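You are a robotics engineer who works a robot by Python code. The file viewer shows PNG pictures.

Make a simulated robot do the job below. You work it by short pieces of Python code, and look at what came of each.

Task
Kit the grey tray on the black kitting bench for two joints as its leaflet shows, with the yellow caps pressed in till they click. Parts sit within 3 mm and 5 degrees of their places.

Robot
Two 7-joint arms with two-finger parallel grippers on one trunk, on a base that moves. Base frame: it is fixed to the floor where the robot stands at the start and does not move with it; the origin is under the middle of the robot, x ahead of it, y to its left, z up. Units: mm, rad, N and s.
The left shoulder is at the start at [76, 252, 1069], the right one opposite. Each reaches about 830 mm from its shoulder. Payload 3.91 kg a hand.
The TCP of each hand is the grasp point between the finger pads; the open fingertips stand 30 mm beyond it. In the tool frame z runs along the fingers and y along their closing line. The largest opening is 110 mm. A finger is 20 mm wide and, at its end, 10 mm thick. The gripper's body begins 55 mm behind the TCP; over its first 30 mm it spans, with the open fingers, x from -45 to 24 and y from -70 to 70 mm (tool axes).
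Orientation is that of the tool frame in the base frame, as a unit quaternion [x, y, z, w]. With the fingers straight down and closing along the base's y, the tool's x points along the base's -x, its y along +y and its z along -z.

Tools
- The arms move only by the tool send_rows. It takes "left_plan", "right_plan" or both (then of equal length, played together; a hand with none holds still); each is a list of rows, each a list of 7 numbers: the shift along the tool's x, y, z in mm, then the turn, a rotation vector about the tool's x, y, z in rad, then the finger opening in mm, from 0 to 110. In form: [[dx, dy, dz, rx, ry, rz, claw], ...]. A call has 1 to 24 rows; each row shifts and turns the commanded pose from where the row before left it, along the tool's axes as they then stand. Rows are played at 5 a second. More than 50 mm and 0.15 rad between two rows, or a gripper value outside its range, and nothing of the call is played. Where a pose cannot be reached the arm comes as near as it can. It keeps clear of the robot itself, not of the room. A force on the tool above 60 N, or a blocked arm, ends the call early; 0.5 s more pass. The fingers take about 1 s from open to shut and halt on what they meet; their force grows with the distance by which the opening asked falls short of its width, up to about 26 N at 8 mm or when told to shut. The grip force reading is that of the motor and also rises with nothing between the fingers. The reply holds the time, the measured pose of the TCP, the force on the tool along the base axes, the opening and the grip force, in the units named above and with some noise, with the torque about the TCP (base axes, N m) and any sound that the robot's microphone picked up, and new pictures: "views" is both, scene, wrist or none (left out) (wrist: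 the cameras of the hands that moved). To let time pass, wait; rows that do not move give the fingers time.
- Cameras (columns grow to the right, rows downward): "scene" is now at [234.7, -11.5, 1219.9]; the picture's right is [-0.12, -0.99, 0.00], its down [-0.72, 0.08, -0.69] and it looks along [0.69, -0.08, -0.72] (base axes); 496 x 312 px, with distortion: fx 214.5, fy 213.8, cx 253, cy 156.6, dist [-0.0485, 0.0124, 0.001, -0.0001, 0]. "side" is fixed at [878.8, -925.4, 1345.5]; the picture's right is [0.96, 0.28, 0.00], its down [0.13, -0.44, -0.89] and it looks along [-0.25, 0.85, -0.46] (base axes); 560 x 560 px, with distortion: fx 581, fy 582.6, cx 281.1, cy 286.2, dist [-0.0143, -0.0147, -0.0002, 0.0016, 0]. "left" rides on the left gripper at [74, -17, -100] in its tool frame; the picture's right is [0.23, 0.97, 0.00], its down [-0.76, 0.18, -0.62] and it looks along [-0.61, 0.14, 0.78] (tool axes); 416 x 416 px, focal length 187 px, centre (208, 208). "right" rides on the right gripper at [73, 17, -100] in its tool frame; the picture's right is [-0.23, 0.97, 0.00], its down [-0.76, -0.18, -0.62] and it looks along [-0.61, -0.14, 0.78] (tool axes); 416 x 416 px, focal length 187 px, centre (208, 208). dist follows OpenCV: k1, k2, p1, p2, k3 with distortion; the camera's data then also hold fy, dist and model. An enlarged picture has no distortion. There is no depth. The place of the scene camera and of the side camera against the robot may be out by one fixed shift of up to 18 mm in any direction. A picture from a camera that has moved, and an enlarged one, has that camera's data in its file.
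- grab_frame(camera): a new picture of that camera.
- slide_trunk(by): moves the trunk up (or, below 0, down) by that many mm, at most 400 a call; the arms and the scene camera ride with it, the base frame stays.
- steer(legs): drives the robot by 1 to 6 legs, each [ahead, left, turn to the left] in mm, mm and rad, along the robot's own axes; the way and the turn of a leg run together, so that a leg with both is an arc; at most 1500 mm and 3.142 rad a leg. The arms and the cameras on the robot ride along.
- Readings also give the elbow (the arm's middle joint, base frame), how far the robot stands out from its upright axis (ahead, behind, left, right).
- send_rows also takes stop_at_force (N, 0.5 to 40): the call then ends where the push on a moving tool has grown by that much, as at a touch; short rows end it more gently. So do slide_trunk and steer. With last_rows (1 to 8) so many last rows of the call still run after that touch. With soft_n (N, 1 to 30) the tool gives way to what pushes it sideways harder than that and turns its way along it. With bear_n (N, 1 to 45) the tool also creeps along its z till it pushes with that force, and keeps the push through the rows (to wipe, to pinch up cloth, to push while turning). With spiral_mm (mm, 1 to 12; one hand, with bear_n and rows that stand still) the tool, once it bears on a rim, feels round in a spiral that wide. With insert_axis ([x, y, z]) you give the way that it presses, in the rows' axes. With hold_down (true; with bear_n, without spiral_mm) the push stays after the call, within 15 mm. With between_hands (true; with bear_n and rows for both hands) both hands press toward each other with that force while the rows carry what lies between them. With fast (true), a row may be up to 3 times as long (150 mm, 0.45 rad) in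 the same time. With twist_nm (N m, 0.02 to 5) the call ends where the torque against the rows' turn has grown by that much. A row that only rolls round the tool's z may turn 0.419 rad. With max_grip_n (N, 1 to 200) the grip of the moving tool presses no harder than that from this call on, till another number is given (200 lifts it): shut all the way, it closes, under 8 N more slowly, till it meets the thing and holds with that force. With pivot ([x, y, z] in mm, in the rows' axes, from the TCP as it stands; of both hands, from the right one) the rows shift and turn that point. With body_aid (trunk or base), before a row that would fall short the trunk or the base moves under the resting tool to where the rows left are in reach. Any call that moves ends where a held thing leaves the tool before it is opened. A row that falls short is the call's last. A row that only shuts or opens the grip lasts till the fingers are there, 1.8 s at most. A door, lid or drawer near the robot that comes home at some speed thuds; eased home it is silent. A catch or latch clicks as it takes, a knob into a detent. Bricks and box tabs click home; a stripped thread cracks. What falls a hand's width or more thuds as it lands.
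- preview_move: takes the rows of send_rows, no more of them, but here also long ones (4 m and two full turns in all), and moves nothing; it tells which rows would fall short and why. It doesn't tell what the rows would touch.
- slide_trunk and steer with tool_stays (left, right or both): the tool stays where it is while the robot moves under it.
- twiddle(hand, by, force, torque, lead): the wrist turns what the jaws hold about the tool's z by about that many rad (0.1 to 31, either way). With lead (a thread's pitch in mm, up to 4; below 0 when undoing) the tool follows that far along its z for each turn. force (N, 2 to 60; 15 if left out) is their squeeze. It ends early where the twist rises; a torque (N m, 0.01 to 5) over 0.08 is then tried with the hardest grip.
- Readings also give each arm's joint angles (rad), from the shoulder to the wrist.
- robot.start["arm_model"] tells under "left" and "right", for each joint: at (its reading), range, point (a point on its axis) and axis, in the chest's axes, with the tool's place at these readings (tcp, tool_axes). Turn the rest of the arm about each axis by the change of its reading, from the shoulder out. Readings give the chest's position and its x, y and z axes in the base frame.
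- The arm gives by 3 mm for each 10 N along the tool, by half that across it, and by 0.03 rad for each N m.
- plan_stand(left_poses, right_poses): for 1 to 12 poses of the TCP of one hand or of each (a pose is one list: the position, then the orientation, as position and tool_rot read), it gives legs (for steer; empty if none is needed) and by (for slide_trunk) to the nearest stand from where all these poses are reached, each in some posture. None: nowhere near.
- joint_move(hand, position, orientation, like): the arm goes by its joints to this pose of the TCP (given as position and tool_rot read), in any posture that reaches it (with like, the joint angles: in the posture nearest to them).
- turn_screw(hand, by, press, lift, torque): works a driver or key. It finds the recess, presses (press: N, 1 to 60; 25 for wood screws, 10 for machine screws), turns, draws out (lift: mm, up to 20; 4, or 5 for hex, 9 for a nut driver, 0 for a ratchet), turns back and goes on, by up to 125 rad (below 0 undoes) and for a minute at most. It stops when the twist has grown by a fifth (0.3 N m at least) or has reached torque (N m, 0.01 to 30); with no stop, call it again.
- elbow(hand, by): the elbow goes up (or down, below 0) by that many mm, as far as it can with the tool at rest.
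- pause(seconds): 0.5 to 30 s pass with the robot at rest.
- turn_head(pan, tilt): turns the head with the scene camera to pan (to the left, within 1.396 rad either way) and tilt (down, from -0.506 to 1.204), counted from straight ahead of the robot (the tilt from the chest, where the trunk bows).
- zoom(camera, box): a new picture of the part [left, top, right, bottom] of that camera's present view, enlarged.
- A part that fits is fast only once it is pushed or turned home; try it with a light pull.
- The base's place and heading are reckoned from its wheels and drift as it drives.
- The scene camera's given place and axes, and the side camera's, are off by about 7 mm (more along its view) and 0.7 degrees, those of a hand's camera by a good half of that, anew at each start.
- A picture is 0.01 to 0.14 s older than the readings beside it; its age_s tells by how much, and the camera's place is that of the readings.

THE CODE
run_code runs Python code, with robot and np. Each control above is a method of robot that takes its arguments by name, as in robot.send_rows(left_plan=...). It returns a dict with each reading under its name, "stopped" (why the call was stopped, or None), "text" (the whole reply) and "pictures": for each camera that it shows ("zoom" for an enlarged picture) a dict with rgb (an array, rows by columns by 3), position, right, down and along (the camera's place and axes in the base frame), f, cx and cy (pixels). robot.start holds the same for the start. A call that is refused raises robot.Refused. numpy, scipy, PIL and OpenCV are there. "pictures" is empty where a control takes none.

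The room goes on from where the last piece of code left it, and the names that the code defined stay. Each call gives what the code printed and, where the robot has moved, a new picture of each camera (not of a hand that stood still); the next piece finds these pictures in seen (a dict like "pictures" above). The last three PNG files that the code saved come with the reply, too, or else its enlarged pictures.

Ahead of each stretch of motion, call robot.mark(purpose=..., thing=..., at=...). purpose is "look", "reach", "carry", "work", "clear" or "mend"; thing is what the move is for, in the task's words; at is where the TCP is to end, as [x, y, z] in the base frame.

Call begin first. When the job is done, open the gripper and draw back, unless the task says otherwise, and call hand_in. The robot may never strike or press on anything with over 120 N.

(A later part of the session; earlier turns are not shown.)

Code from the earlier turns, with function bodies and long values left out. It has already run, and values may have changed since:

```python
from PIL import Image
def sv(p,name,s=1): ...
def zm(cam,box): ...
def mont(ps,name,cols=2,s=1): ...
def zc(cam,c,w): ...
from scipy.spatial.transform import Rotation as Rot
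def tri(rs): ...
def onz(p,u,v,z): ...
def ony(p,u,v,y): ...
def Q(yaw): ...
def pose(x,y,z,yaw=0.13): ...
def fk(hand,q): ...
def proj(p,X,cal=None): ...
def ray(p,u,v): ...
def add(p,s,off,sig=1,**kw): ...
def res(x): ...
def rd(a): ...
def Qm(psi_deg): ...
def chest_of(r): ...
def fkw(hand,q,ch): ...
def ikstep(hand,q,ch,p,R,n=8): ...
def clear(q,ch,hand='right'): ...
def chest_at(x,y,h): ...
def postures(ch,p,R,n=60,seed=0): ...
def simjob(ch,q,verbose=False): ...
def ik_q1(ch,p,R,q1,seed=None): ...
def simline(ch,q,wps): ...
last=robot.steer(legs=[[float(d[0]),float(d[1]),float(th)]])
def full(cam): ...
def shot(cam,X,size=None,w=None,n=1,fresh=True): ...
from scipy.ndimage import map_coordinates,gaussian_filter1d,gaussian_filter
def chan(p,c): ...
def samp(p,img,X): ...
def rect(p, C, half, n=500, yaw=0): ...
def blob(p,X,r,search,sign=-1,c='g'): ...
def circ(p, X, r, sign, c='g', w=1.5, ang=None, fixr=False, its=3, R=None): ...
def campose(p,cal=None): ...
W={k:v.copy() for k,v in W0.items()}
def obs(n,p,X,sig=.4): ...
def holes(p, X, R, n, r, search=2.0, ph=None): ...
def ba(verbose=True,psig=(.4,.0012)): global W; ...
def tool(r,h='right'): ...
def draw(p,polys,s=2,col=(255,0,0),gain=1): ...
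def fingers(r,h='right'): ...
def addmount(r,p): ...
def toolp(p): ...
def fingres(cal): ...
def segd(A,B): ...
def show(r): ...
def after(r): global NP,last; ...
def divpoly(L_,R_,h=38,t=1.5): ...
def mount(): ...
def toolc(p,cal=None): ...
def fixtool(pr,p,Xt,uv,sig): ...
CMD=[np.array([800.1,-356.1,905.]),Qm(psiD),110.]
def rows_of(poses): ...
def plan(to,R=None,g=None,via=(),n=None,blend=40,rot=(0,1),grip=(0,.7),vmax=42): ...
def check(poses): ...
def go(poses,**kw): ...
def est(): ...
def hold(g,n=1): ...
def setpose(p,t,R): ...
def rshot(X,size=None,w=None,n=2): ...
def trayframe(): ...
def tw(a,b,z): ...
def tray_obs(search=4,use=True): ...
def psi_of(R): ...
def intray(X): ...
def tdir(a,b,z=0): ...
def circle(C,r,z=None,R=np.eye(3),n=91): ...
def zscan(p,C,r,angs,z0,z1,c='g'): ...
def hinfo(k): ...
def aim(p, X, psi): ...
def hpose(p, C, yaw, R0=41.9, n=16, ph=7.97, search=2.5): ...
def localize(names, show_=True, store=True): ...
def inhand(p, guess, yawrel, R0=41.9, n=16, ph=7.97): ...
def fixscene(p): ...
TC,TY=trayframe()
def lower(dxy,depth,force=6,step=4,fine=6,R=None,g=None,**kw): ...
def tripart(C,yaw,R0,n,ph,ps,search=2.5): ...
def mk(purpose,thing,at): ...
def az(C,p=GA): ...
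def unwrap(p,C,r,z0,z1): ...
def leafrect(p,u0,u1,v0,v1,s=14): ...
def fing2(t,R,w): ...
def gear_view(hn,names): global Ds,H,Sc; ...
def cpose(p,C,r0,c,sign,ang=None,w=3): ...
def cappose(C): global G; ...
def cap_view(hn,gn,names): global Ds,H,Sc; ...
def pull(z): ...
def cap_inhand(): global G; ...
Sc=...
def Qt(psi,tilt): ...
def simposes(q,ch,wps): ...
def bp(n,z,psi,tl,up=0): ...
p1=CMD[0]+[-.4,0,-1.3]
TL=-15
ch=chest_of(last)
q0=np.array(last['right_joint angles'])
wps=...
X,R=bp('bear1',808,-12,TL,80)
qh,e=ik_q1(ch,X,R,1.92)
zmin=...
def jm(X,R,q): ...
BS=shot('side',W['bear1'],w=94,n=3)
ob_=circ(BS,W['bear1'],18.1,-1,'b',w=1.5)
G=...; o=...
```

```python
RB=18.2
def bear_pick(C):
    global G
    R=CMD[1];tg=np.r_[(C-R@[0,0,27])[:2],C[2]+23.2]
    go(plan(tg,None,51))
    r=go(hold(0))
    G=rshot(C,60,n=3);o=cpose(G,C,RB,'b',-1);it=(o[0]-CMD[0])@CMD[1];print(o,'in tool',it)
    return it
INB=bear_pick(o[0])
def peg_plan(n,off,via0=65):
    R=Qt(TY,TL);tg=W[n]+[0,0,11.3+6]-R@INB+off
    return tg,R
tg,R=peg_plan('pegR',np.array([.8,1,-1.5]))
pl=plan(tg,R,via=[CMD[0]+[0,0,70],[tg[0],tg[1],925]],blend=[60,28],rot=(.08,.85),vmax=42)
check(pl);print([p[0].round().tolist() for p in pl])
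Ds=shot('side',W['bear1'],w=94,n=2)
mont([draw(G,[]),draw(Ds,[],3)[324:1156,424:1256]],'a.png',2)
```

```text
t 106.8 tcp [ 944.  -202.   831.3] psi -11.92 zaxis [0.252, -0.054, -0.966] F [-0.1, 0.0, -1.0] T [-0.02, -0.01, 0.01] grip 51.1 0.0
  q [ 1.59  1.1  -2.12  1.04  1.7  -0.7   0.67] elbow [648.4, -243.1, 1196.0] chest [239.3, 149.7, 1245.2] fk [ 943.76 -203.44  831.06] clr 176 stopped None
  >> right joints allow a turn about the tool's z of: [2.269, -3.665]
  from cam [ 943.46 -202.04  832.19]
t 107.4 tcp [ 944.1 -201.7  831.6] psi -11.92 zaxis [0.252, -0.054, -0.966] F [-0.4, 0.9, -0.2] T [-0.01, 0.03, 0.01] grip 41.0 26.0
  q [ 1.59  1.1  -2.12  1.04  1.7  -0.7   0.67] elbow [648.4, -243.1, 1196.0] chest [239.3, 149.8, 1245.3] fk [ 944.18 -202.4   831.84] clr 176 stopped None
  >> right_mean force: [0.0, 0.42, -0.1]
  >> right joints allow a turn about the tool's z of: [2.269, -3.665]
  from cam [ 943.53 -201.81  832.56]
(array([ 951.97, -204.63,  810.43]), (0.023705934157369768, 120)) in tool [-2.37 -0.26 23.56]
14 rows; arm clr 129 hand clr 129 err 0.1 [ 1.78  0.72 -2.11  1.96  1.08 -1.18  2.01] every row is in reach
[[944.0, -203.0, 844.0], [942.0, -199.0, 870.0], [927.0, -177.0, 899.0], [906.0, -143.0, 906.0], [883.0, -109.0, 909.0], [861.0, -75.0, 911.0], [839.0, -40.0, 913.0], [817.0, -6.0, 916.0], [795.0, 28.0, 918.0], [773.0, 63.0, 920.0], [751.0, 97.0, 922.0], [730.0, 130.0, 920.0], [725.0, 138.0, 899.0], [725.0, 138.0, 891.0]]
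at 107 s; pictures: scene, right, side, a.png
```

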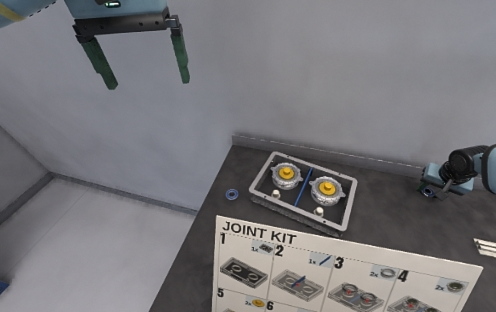

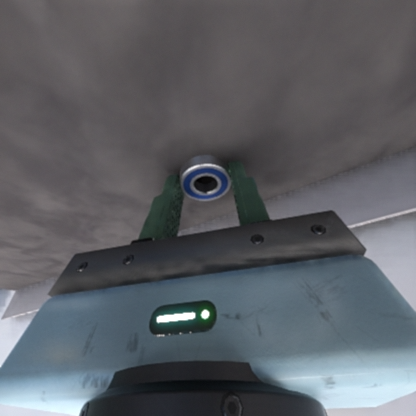

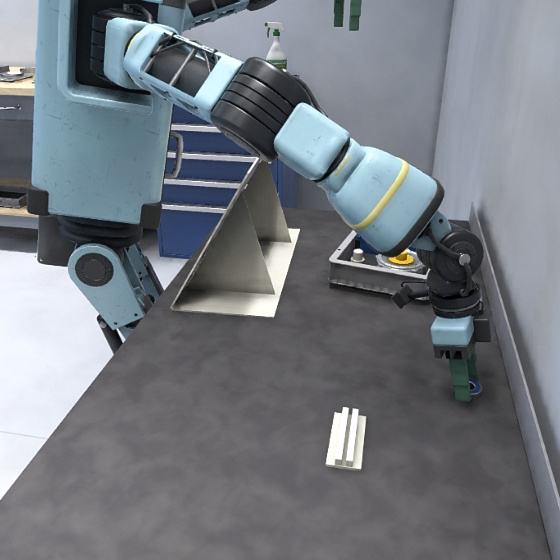

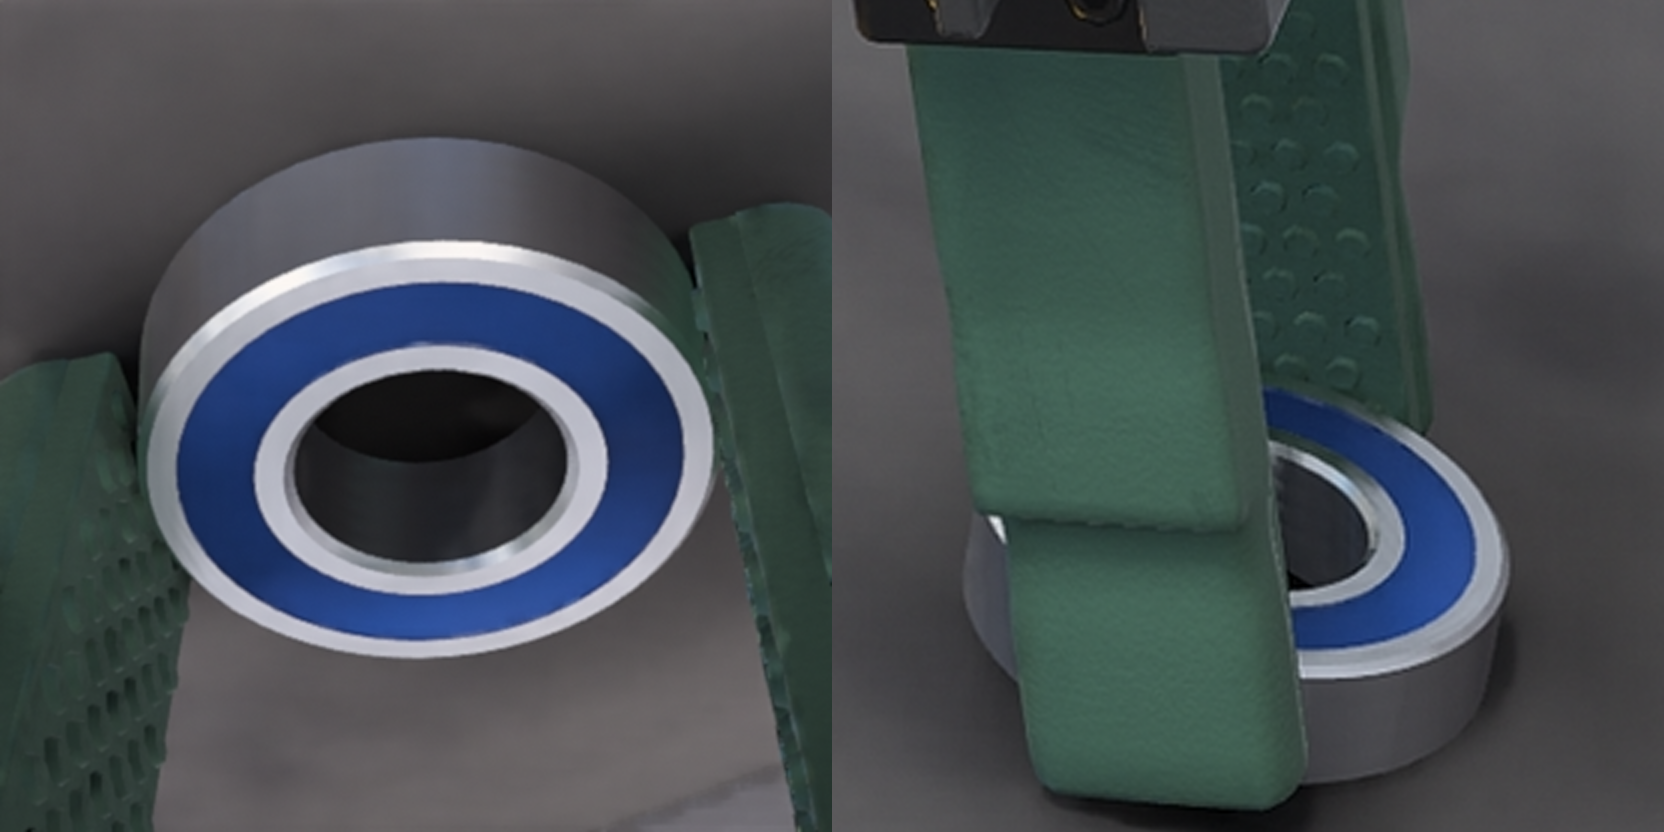

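```python
mk('carry','first bearing',tg-[0,0,23])
r=go(pl)
def bear_view(n,names):
    global G,Ds,Sc
    p,pics=localize(names,store=False);t,R=toolc(p)
    G=rshot(t+R@INB-[0,0,6],62,n=3);C,q=cpose(G,t+R@INB,RB,'b',-1);print('bearing',C,q,'in tool',(C-t)@R,'off',C-W[n])
    Ds=shot('side',W[n],w=94,n=3);Sc=shot('scene',W[n],w=83,n=3);Lf=shot('left',W[n],w=70,n=2)
    print('side',circ(Ds,C,RB,-1,'b',w=2,fixr=True),'peg',circ(Ds,W[n],7.7,-1,w=1,fixr=True))
    mont([draw(G,[circle(W[n],7.65),circle(C,RB)],gain=1.5),draw(Ds,[circle(W[n],7.65),circle(C,RB)],3)[424:1256,424:1256]],'a.png',2)
    return C
if not r['stopped']: C=bear_view('pegR',['pegL','hFR','hFL','housL'])
```

```text
t 110.7 tcp [726.6 137.9 890.7] psi -7.40 zaxis [0.254, -0.034, -0.967] F [-0.2, 0.7, -0.6] T [0.0, 0.0, 0.0] grip 41.0 25.7
  q [ 1.72  0.74 -2.04  1.95  1.06 -1.22  1.98] elbow [696.0, -129.1, 1215.3] chest [239.3, 149.9, 1245.1] fk [725.7  138.   889.21] clr 130 stopped None
  >> right joints allow a turn about the tool's z of: [1.222, -5.061]
  from cam [724.7  137.59 889.82]
  pegL (array([-0.04, -0.01,  0.  ]), np.float64(7.72), (0.038925029331200456, 104)) ok
  hFR (array([0.01, 0.  , 0.  ]), np.float64(3.46), (0.02326860519371876, 120)) ok
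  hFL None BAD
  housL (array([ 0.18, -0.03,  0.  ]), np.float64(41.89), (np.float64(0.36), 0.05, 11)) ok
true tool [724.9  136.79 890.78] true-cmd [ 0.28 -0.89 -0.43] psi -7.45 tilt mrad [255.96 -33.4 ]
bearing [733.35 135.34 868.25] (0.046087812260608985, 120) in tool [-2.47 -0.34 23.98] off [ 1.25  0.   14.99]
side (array([733.67, 135.21, 868.25]), 18.2, 0.32064515115239445, 20) peg (array([732.33, 135.31, 853.26]), 7.7, 0.2672719437303632, 47)
at 111 s; pictures: scene, right, side, a.png
```

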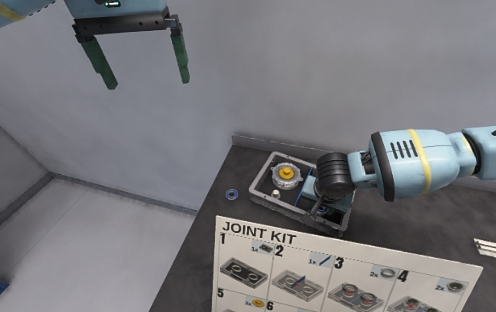

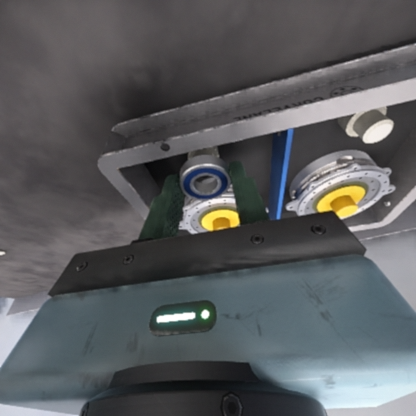

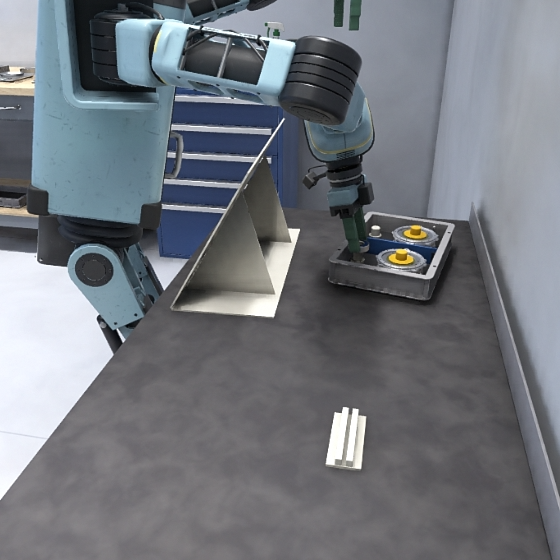

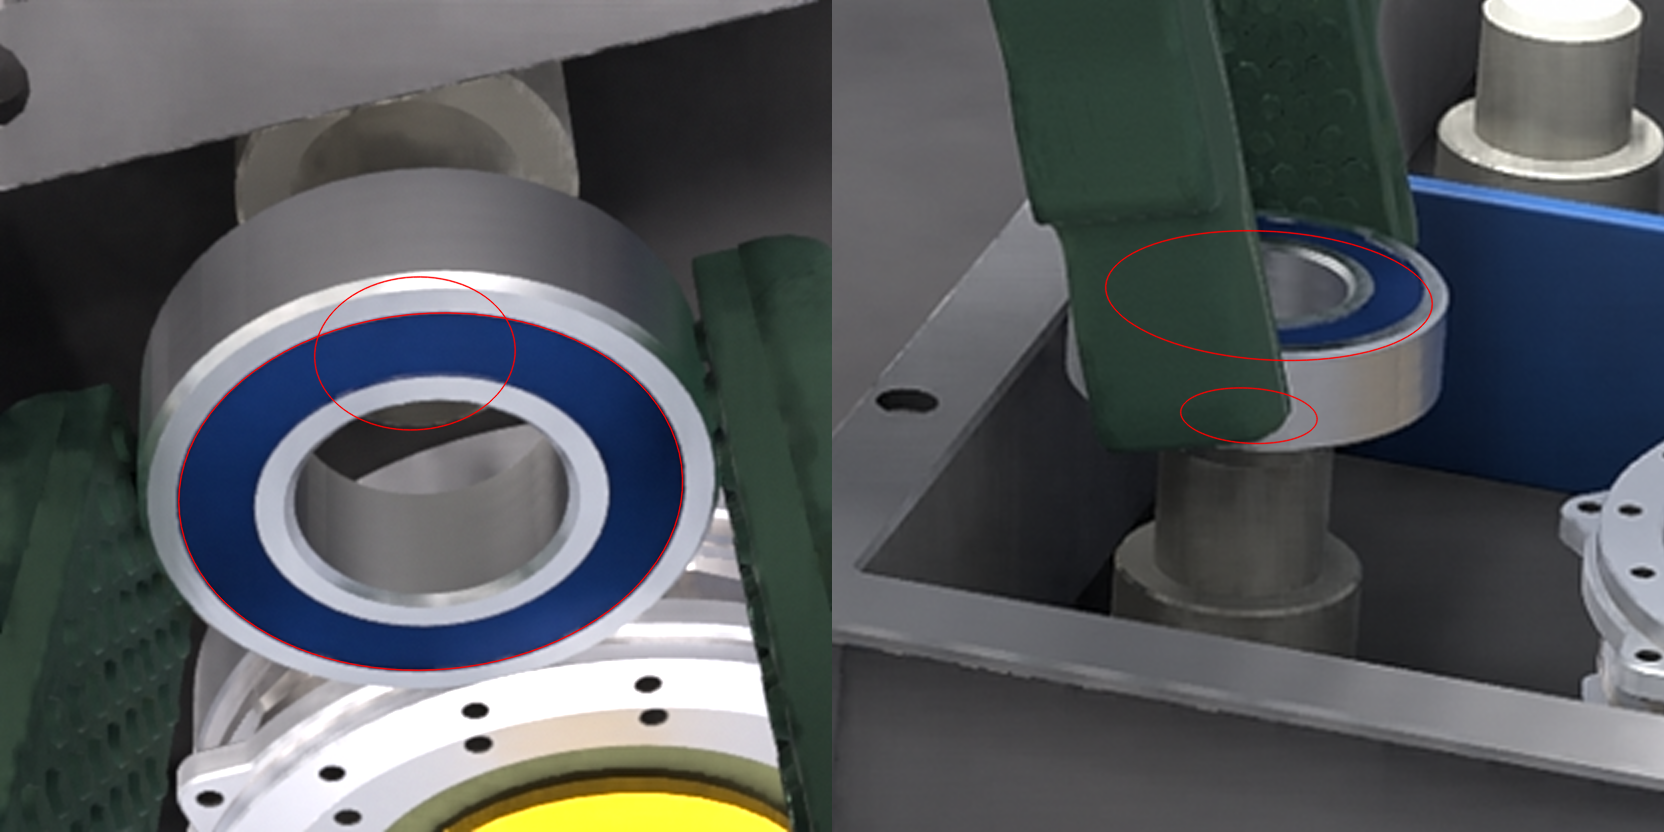

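```python
RB=18.05
r=lower([-.45,.05],24.5,force=5,step=3,fine=4.5)
C=bear_view('pegR',['pegL','hFR','housL'])
```

```text
10 rows
t 112.2 tcp [723.5 137.3 883.3] psi -7.48 zaxis [0.258, -0.039, -0.965] F [-0.2, 0.2, -0.5] T [-0.02, 0.0, 0.0] grip 41.0 25.9
  q [ 1.71  0.73 -2.04  1.94  1.04 -1.22  1.99] elbow [697.5, -128.5, 1208.1] chest [239.3, 149.8, 1245.1] fk [725.04 137.6  881.87] clr 128 stopped stopped in row 5 (right hand): the force on the tool changed by as much as was asked; the commanded pose now lies on the row's line, as far along as the tool got
  >> right joints allow a turn about the tool's z of: [1.222, -5.236]
  >> stopped in row 5 (right hand): the force on the tool changed by as much as was asked; the commanded pose now lies on the row's line, as far along as the tool got
  from cam [725.13 137.07 884.18]
  CMD reset [724.55 137.32 883.12]
went down 7.067265608138655
  pegL (array([-0.01,  0.02,  0.  ]), np.float64(7.72), (0.03998031406676095, 100)) ok
  hFR (array([ 0.01, -0.  ,  0.  ]), np.float64(3.46), (0.023165048156298162, 120)) ok
  housL (array([-0.05, -0.14,  0.  ]), np.float64(41.85), (np.float64(0.35), 0.07, 10)) ok
true tool [724.01 136.82 883.66] true-cmd [-0.16 -0.91 -0.48] psi -7.42 tilt mrad [257.73 -33.13]
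bearing [731.49 135.74 862.21] (0.024093725203076843, 119) in tool [-1.72 -0.12 22.67] off [-0.61  0.39  8.96]
side (array([731.27, 137.04, 862.21]), 18.05, 0.08127525811100611, 48) peg (array([732.51, 135.75, 853.26]), 7.7, 0.36586723638899565, 39)
at 112 s; pictures: scene, right, side, a.png
```

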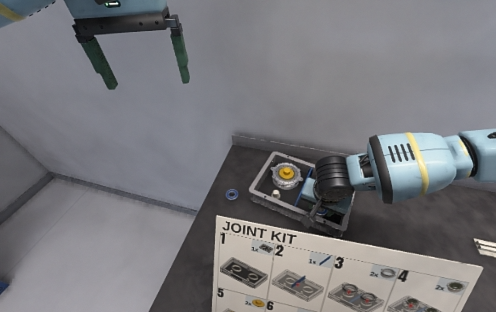

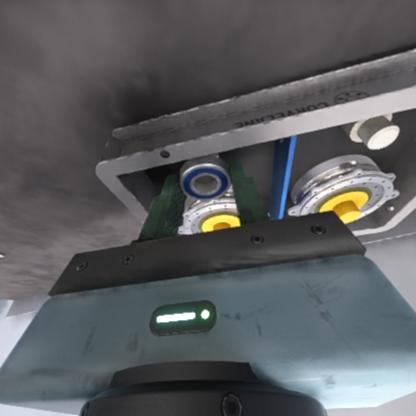

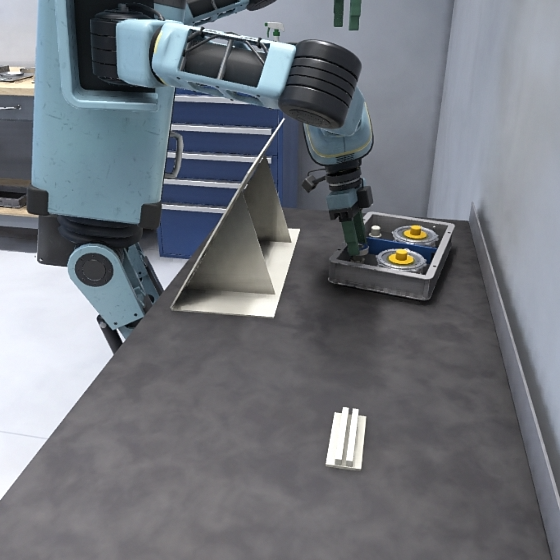

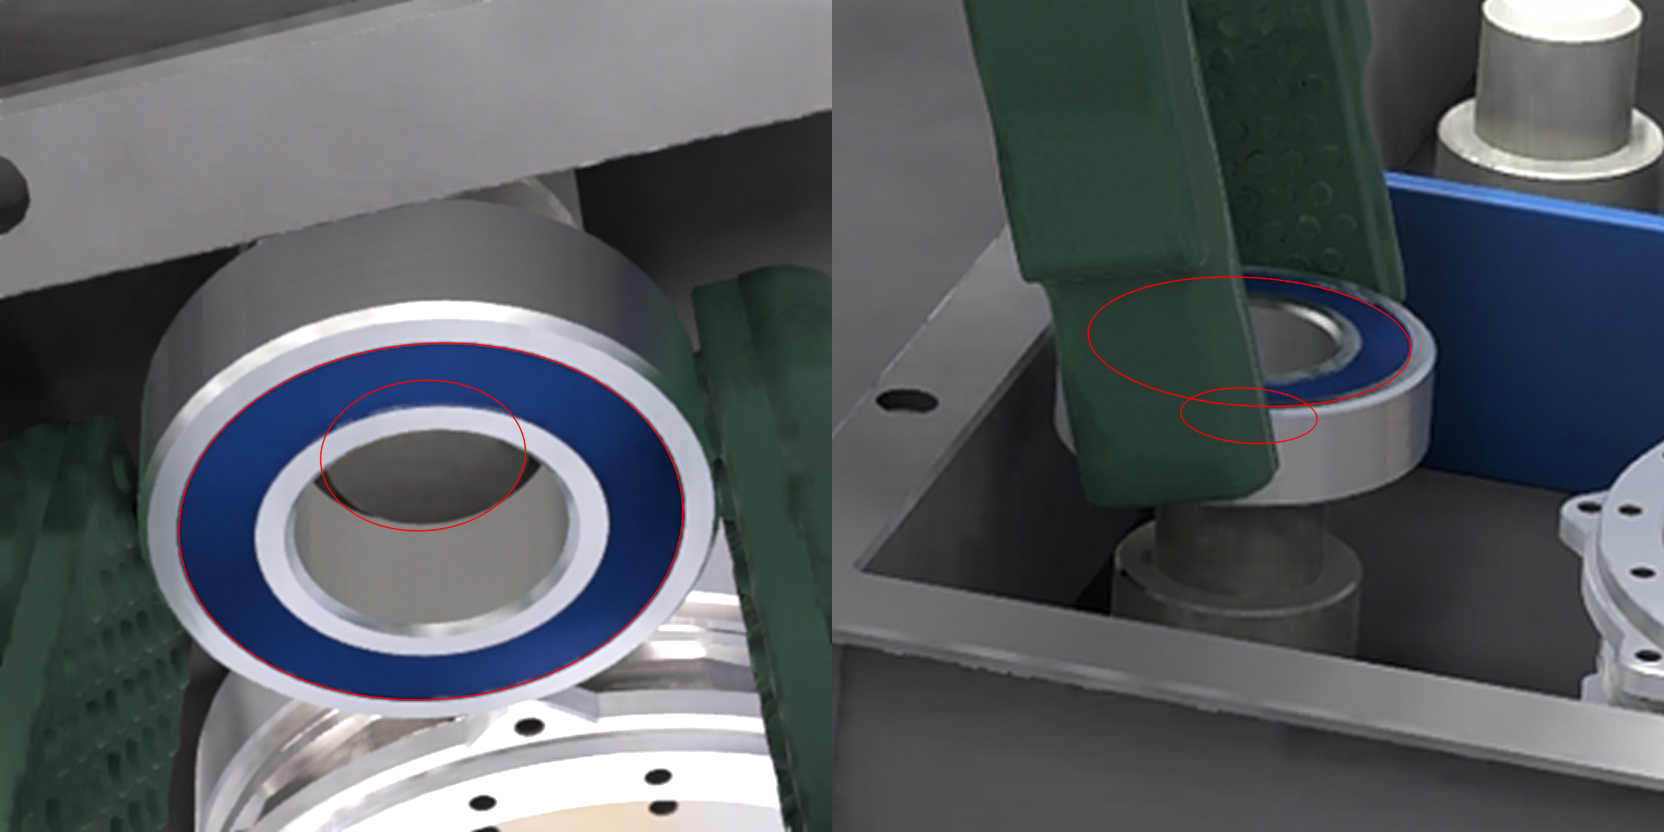

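```python
p1=CMD[0]+[.65,-.35,0];R=CMD[1].copy()
ds=[0,1,2.5,5,8,11,13,14.5,16,17.5]
fk0=fkw('right',np.array(last['right_joint angles']),chest_of(last))[2];e0=est()[0]
r=go([(p1-[0,0,d],R,0.) for d in ds],stop_at_force=7)
if r['stopped']:
    dz=.5*(est()[0][2]-e0[2])+.5*(fkw('right',np.array(last['right_joint angles']),chest_of(last))[2][2]-fk0[2]);CMD[0]=p1+[0,0,dz];CMD[1]=R;print(dz)
C=bear_view('pegR',['pegL','hFR','housL'])
```

```text
t 114.7 tcp [726.1 138.4 868. ] psi -7.50 zaxis [0.26, -0.037, -0.965] F [0.1, -0.8, 6.0] T [0.0, -0.05, 0.0] grip 41.0 25.9
  q [ 1.67  0.72 -2.04  1.92  1.01 -1.2   2.  ] elbow [693.9, -125.5, 1199.0] chest [239.0, 149.7, 1245.2] fk [725.7  137.15 866.66] clr 127 stopped None
  >> right joints allow a turn about the tool's z of: [1.222, -5.236]
  from cam [725.03 136.85 868.92]
  pegL (array([-0.04,  0.01,  0.  ]), np.float64(7.73), (0.052011919793575334, 100)) ok
  hFR (array([0.02, 0.  , 0.  ]), np.float64(3.46), (0.023356940336858756, 120)) ok
  housL (array([-0.24, -0.17,  0.  ]), np.float64(41.8), (np.float64(0.35), 0.09, 9)) ok
true tool [724.38 136.58 868.  ] true-cmd [-0.44 -0.8   1.37] psi -7.45 tilt mrad [259.59 -31.81]
bearing [731.92 135.53 846.62] (0.04637313843621982, 102) in tool [-1.75 -0.12 22.63] off [-0.18  0.18 -6.64]
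side (array([731.82, 136.69, 846.62]), 18.05, 0.06334558098503962, 43) peg (array([732.65, 135.05, 853.26]), 7.7, 0.14067673800934788, 31)
at 115 s; pictures: scene, right, side, a.png
```

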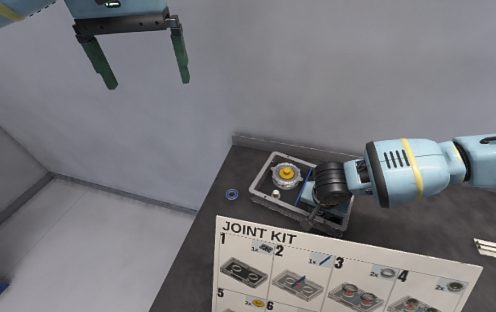

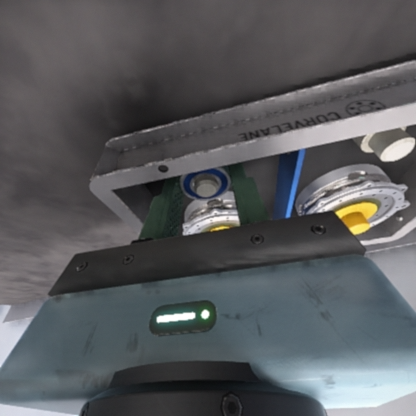

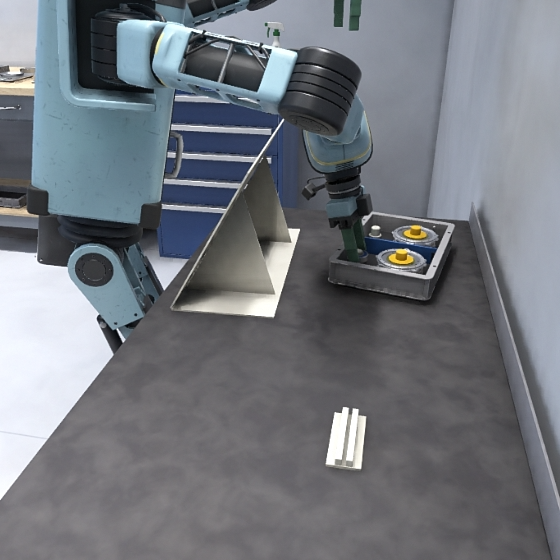

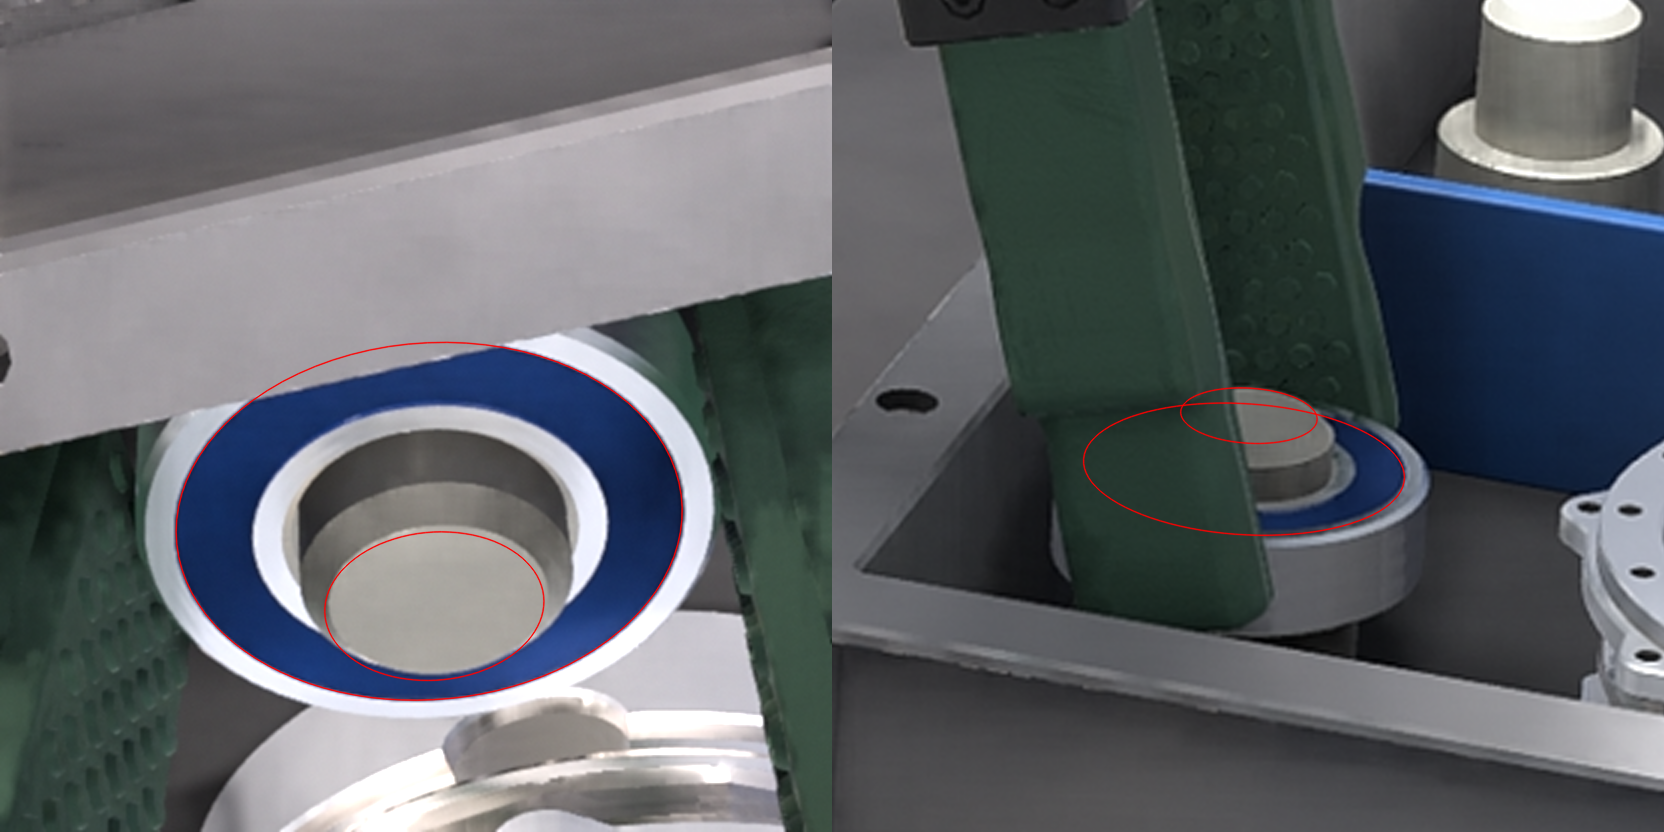

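```python
mk('clear','first bearing',CMD[0]+[0,0,1.5])
go([(CMD[0]+[0,0,1.5],CMD[1].copy(),0.),(CMD[0]+[0,0,1.5],CMD[1].copy(),50.)])
ch=chest_of(last);q0=np.array(last['right_joint angles'])
for tl,ps2 in((-15,50),(-15,35),(-18,50)):
    wps=[(CMD[0],CMD[1]),(CMD[0]+[0,0,48],CMD[1]),bp('bear2',808,ps2,tl,72),bp('bear2',808,ps2,tl),bp('bear2',808,ps2,tl,75),bp('pegL',843,TY,tl,45),bp('pegL',843,TY,tl)]
    print(tl,ps2,simposes(q0,ch,wps),simposes(q0,ch,wps[:4])[0])
X,R=bp('bear2',808,50,TL,80)
qh,e=ik_q1(ch,X,R,1.9,seed=[1.9,0,-2.2,1.2,1.6,-.9,.6]);print(X,qh,e)
for s in np.linspace(0,1,9):
    pts,_,t,Rr_=fkw('right',q0+(qh-q0)*s,ch);print(t.round(),Rr_[:,2],pts[3].round(),pts[5].round(),round(clear(q0+(qh-q0)*s,ch)))
print(simposes(qh,ch,[(X,R)]+wps[3:]))
print(last['left_position'])
```

```text
t 115.4 tcp [725.9 138.3 867.6] psi -7.53 zaxis [0.258, -0.033, -0.966] F [-0.9, -0.3, -0.1] T [-0.02, -0.01, 0.0] grip 50.4 0.0
  q [ 1.67  0.73 -2.04  1.92  1.01 -1.19  2.  ] elbow [694.3, -129.9, 1201.8] chest [239.4, 149.9, 1245.0] fk [725.82 137.69 866.65] clr 127 stopped None
  >> right joints allow a turn about the tool's z of: [1.222, -5.236]
  from cam [724.95 136.52 868.58]
-15 50 (array([ 1.65,  0.34, -1.97,  1.5 ,  1.2 , -1.19,  1.92]), [128, 134, 110, 117, 148, 142]) [ 1.54  0.03 -1.94  1.06  1.33 -0.93  0.79]
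-15 35 (array([ 1.65,  0.34, -1.96,  1.5 ,  1.19, -1.2 ,  1.91]), [128, 134, 107, 114, 146, 141]) [ 1.53  0.   -1.94  1.04  1.28 -0.99  1.08]
-18 50 (array([ 1.65,  0.33, -1.98,  1.52,  1.13, -1.22,  1.97]), [128, 134, 112, 119, 149, 141]) [ 1.55  0.06 -1.97  1.12  1.26 -0.88  0.87]
[716.87 407.38 913.11] [ 1.9  -0.02 -2.27  1.24  1.74 -0.78  0.84] 3.3604719575267074e-05
[726. 138. 867.] [ 0.26 -0.03 -0.97] [ 697. -126. 1198.] [ 677.  144. 1050.] 127
[727. 167. 863.] [ 0.22 -0.02 -0.97] [ 701.  -95. 1203.] [ 684.  171. 1049.] 138
[727. 197. 863.] [ 0.19 -0.01 -0.98] [ 703.  -64. 1210.] [ 690.  199. 1049.] 147
[728. 229. 865.] [ 0.17  0.01 -0.98] [ 702.  -33. 1217.] [ 695.  227. 1052.] 154
[728. 261. 869.] [ 0.16  0.03 -0.99] [ 698.   -3. 1226.] [ 697.  255. 1056.] 160
[727. 296. 876.] [ 0.15  0.06 -0.99] [ 691.   27. 1235.] [ 698.  284. 1063.] 164
[725. 332. 885.] [ 0.15  0.1  -0.98] [ 682.   56. 1244.] [ 696.  313. 1072.] 167
[722. 369. 898.] [ 0.16  0.14 -0.98] [ 669.   84. 1253.] [ 692.  341. 1083.] 168
[717. 407. 913.] [ 0.17  0.2  -0.97] [ 654.  111. 1261.] [ 685.  370. 1097.] 168
(array([ 1.98,  0.06, -2.54,  1.52,  1.52, -0.77,  2.1 ]), [135, 140, 152, 149])
[624.3, 480.8, 1270.5]
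at 115 s; pictures: scene, right, side
```

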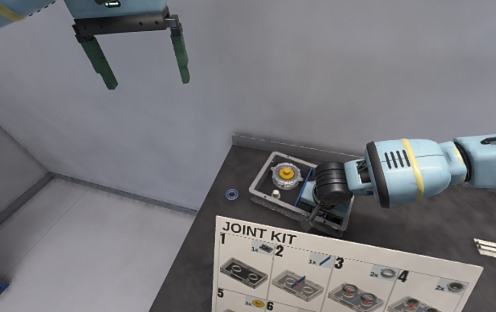

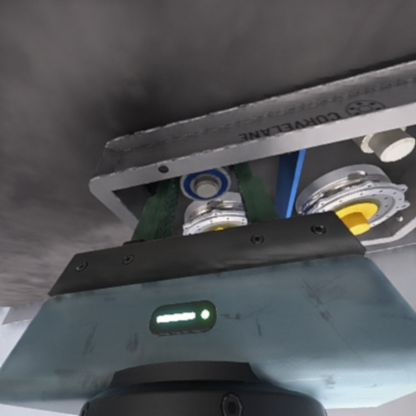

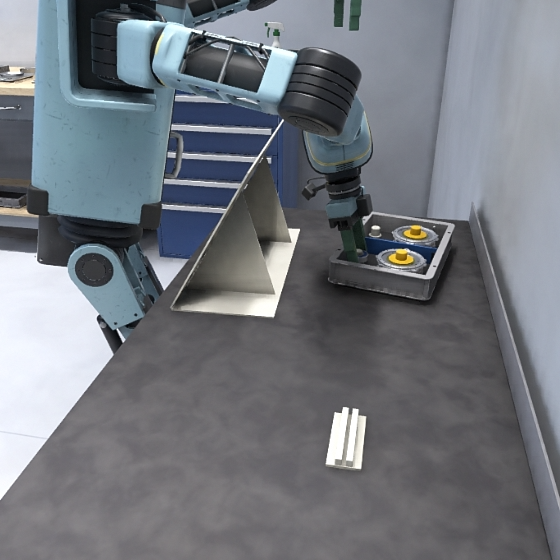

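```python
X,R=bp('bear2',808,50,TL,62)
pl=plan(X,R,56,via=[CMD[0]+[0,0,50],[X[0],X[1]-20,910]],blend=[28,25],rot=(.14,.95),grip=(.2,.8),vmax=40)
print([p[0].round().tolist() for p in pl])
if 'every row' in check(pl):
    mk('reach','second bearing',bp('bear2',808,50,TL)[0])
    go(pl)
    G=rshot(W['bear2'],60,n=3);o=cpose(G,W['bear2'],RB,'b',-1);print(o,o[0]-W['bear2'])
    print(simposes(np.array(last['right_joint angles']),chest_of(last),[(X,R),bp('bear2',807,50,TL)]))
    mont([draw(G,[circle(o[0],21)]),draw(shot('side',[600,150,1050],w=280),[],1.5)],'a.png',2)
```

```text
[[725.0, 137.0, 878.0], [725.0, 139.0, 901.0], [724.0, 168.0, 917.0], [723.0, 204.0, 916.0], [722.0, 240.0, 915.0], [720.0, 276.0, 914.0], [719.0, 312.0, 912.0], [718.0, 348.0, 911.0], [717.0, 383.0, 908.0], [717.0, 402.0, 899.0], [717.0, 407.0, 895.0]]
11 rows; arm clr 128 hand clr 129 err 0.0 [ 1.66  0.09 -1.91  1.21  1.37 -1.01  0.83] every row is in reach
t 117.9 tcp [716.8 409.1 894.4] psi 49.96 zaxis [0.163, 0.199, -0.966] F [0.3, -0.1, 1.5] T [-0.03, -0.02, 0.0] grip 56.5 0.0
  q [ 1.65  0.08 -1.9   1.19  1.37 -1.02  0.82] elbow [664.5, 84.9, 1187.8] chest [238.4, 149.8, 1245.8] fk [716.07 408.78 894.94] clr 139 stopped None
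  >> right joints allow a turn about the tool's z of: [2.269, -3.84]
  from cam [716.98 407.71 895.63]
(array([721.55, 414.31, 811.97]), (0.02306617031345759, 120)) [0.35 1.78 0.71]
(array([ 1.53,  0.03, -1.94,  1.05,  1.33, -0.93,  0.78]), [108])
at 118 s; pictures: scene, right, side, a.png
```

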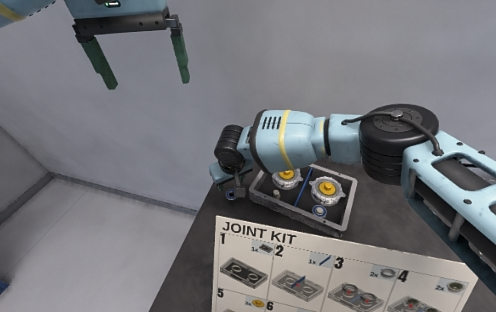

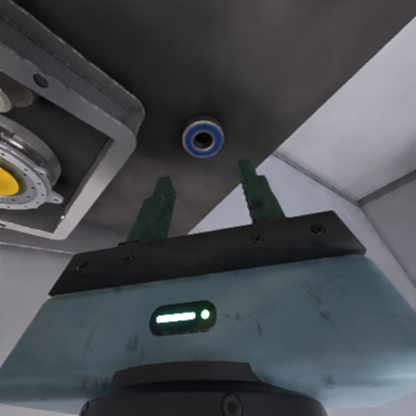

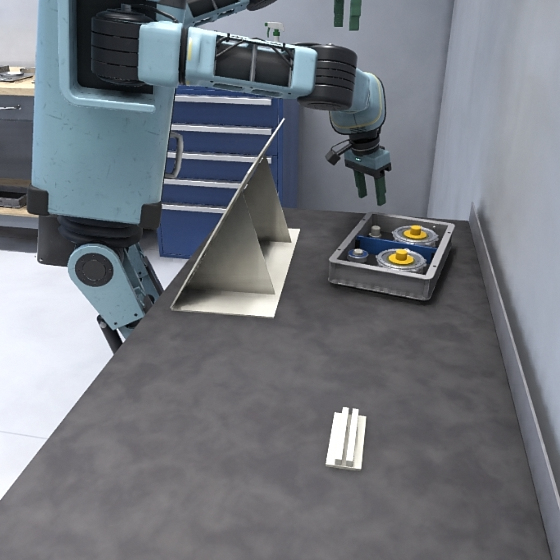

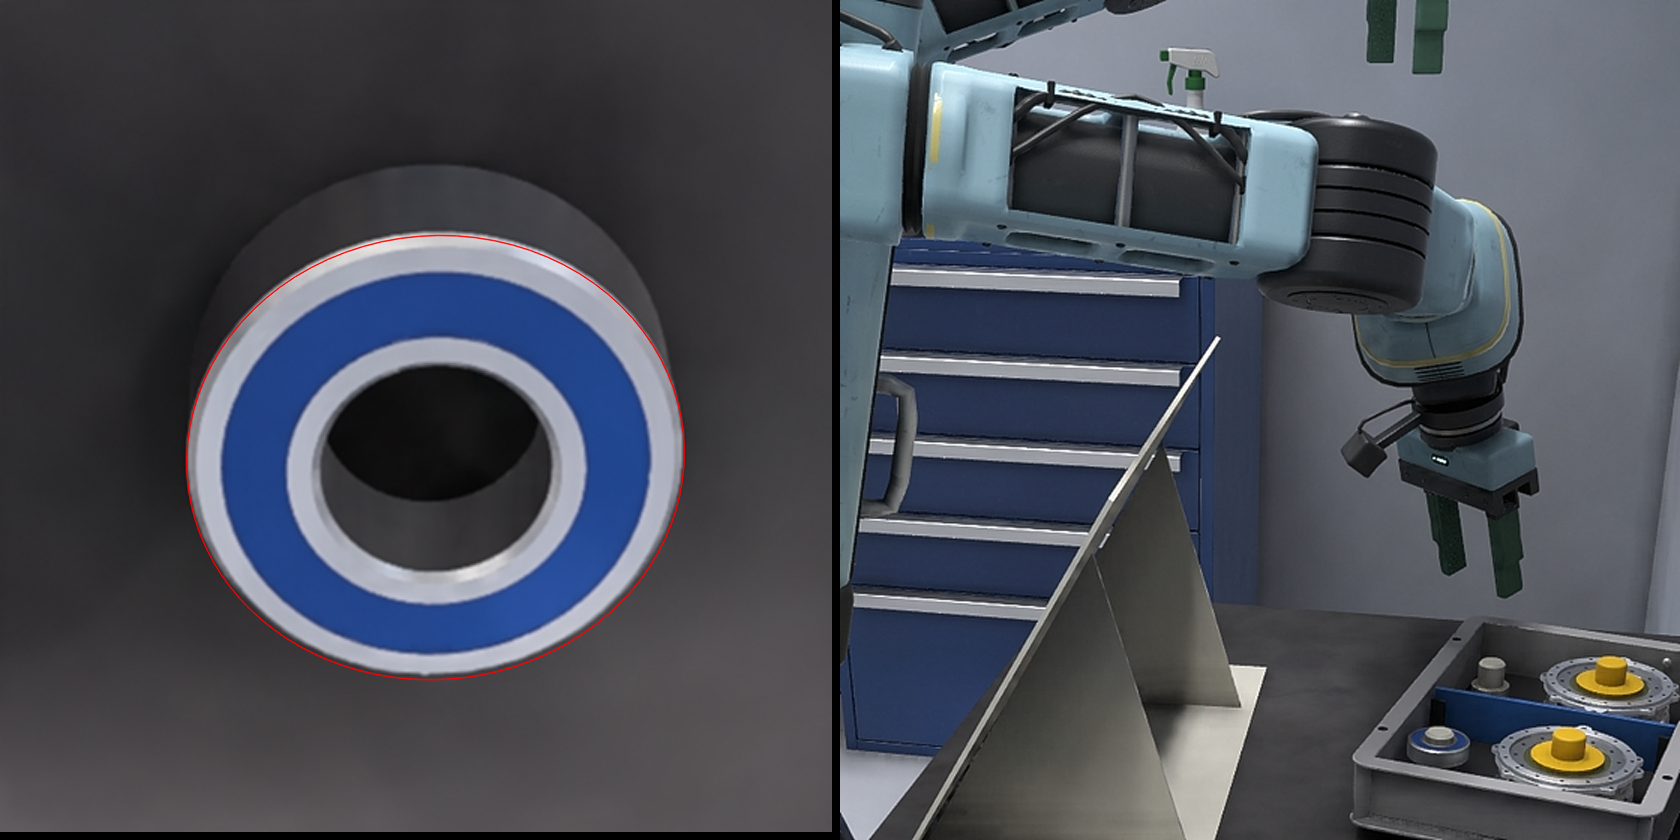

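```python
INB=bear_pick(o[0]+np.array([.5,.6,-1.5]))
tg,R=peg_plan('pegL',np.array([.3,.9,-1.5]))
pl=plan(tg,R,via=[CMD[0]+[0,0,80],[tg[0],tg[1],914]],blend=[22,20],rot=(.25,.92),vmax=30)
check(pl);print([p[0].round().tolist() for p in pl])
Image.fromarray(draw(G,[])).save('a.png')
```

```text
t 119.4 tcp [717.7 409.9 832. ] psi 49.97 zaxis [0.162, 0.196, -0.967] F [0.7, 0.0, -0.2] T [-0.01, 0.03, 0.06] grip 50.1 0.0
  q [ 1.53  0.02 -1.94  1.03  1.34 -0.93  0.77] elbow [646.0, 98.8, 1147.8] chest [238.1, 149.8, 1246.0] fk [716.12 410.26 832.13] clr 108 stopped None
  >> right joints allow a turn about the tool's z of: [2.269, -3.665]
  from cam [715.91 408.52 832.5 ]
t 120.4 tcp [717.9 409.7 832. ] psi 49.97 zaxis [0.162, 0.196, -0.967] F [0.0, 0.0, 0.0] T [-0.03, 0.03, 0.03] grip 41.0 25.8
  q [ 1.53  0.02 -1.94  1.03  1.34 -0.93  0.77] elbow [646.0, 98.8, 1147.8] chest [238.1, 149.7, 1246.0] fk [717.11 409.3  831.93] clr 108 stopped None
  >> right_mean force: [0.19, 0.16, 0.21]
  >> right joints allow a turn about the tool's z of: [2.269, -3.665]
  from cam [716.13 408.41 832.51]
(array([722.01, 414.7 , 812.12]), (0.024517538595235422, 120)) in tool [-1.   -0.1  22.57]
13 rows; arm clr 112 hand clr 164 err 0.1 [ 1.69  0.35 -1.96  1.53  1.23 -1.22  1.91] every row is in reach
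[[718.0, 410.0, 839.0], [718.0, 410.0, 853.0], [718.0, 410.0, 874.0], [718.0, 409.0, 896.0], [720.0, 398.0, 912.0], [724.0, 378.0, 914.0], [728.0, 357.0, 914.0], [732.0, 336.0, 914.0], [736.0, 315.0, 914.0], [740.0, 294.0, 914.0], [743.0, 277.0, 906.0], [743.0, 274.0, 895.0], [743.0, 274.0, 891.0]]
at 120 s; pictures: scene, right, side, a.png
```

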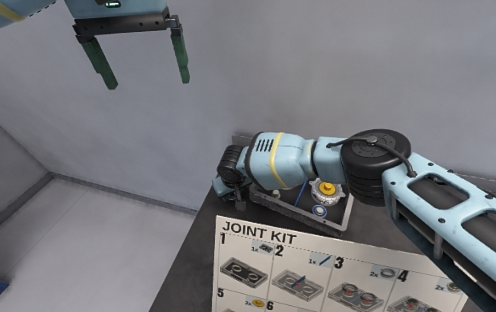

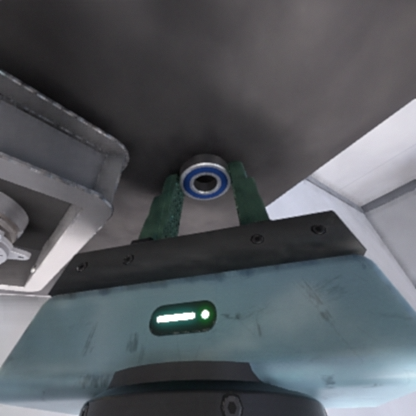

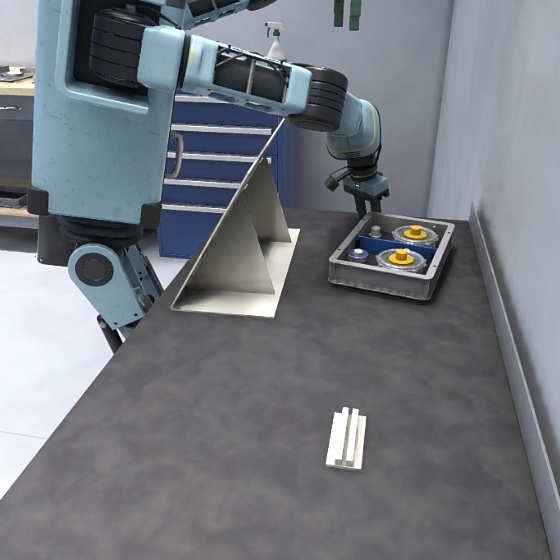

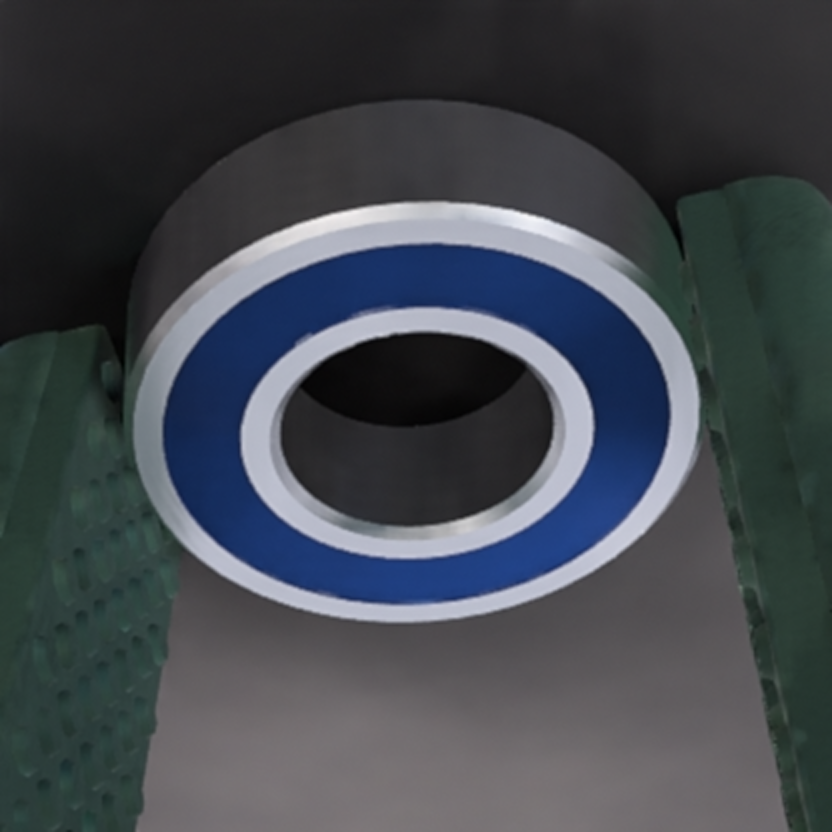

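```python
mk('carry','second bearing',tg-[0,0,23])
r=go(pl)
if not r['stopped']: C=bear_view('pegL',['pegR','hFL','hFR','housR'])
def side_x(p,C,r,z0,z1):
    # sideways place of an upright cylinder from its two outlines in picture p
    d=campose(p)[0]-C;u=np.array([-d[1],d[0],0]);u/=np.linalg.norm(u);out=[]
    for s in(-1,1):
        t=np.linspace(-2,2,81);X=np.array([[np.r_[C[:2],z]+u*(s*r+a) for a in t] for z in np.linspace(z0,z1,12)])
        Gd=np.abs(np.stack([gaussian_filter1d(samp(p,np.asarray(p['rgb'],float)[...,k],X).mean(0),2,order=1) for k in range(3)])).sum(0)
        out.append(round(float(t[Gd.argmax()]),2))
    return out,u
print('peg',side_x(Ds,W['pegL'],9.6,841,845),'shoulder',side_x(Ds,W['pegL'],13.5,832,835),'bearing',side_x(Ds,np.r_[W['pegL'][:2],C[2]],21,C[2]-10,C[2]-3))
```

```text
t 123.3 tcp [743.  273.3 890.1] psi -7.30 zaxis [0.258, -0.032, -0.966] F [-1.1, -0.2, -0.3] T [0.01, -0.01, 0.01] grip 41.0 25.5
  q [ 1.69  0.35 -1.97  1.53  1.23 -1.22  1.92] elbow [693.5, -0.6, 1201.5] chest [238.1, 149.7, 1246.2] fk [742.37 274.24 889.69] clr 152 stopped None
  >> right joints allow a turn about the tool's z of: [2.094, -4.887]
  from cam [743.76 273.56 890.6 ]
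  pegR (array([-0.16,  0.6 ,  0.  ]), np.float64(7.71), (0.040553962979484215, 117)) ok
  hFL (array([ 0.01, -0.  ,  0.  ]), np.float64(3.47), (0.02319592391215486, 120)) ok
  hFR (array([ 0.07, -0.24,  0.  ]), np.float64(3.44), (0.023372238951625768, 120)) ok
  housR (array([-0.09, -0.17,  0.  ]), np.float64(41.87), (np.float64(0.61), 0.04, 8)) ok
true tool [742.45 272.24 890.8 ] true-cmd [-0.98 -1.69  0.28] psi -7.35 tilt mrad [259.58 -33.23]
bearing [749.18 271.29 869.3 ] (0.02270028918084499, 120) in tool [-0.94 -0.09 22.53] off [-0.68 -0.76 16.12]
side (array([749.21, 272.28, 869.3 ]), 18.05, 0.13518740923066552, 38) peg (array([750.25, 272.87, 853.18]), 7.7, 0.22779454636563035, 43)
peg ([-0.2, 0.1], array([1. , 0.1, 0. ])) shoulder ([-0.55, 0.4], array([1. , 0.1, 0. ])) bearing ([-0.65, -0.65], array([1. , 0.1, 0. ]))
at 123 s; pictures: scene, right, side, a.png
```

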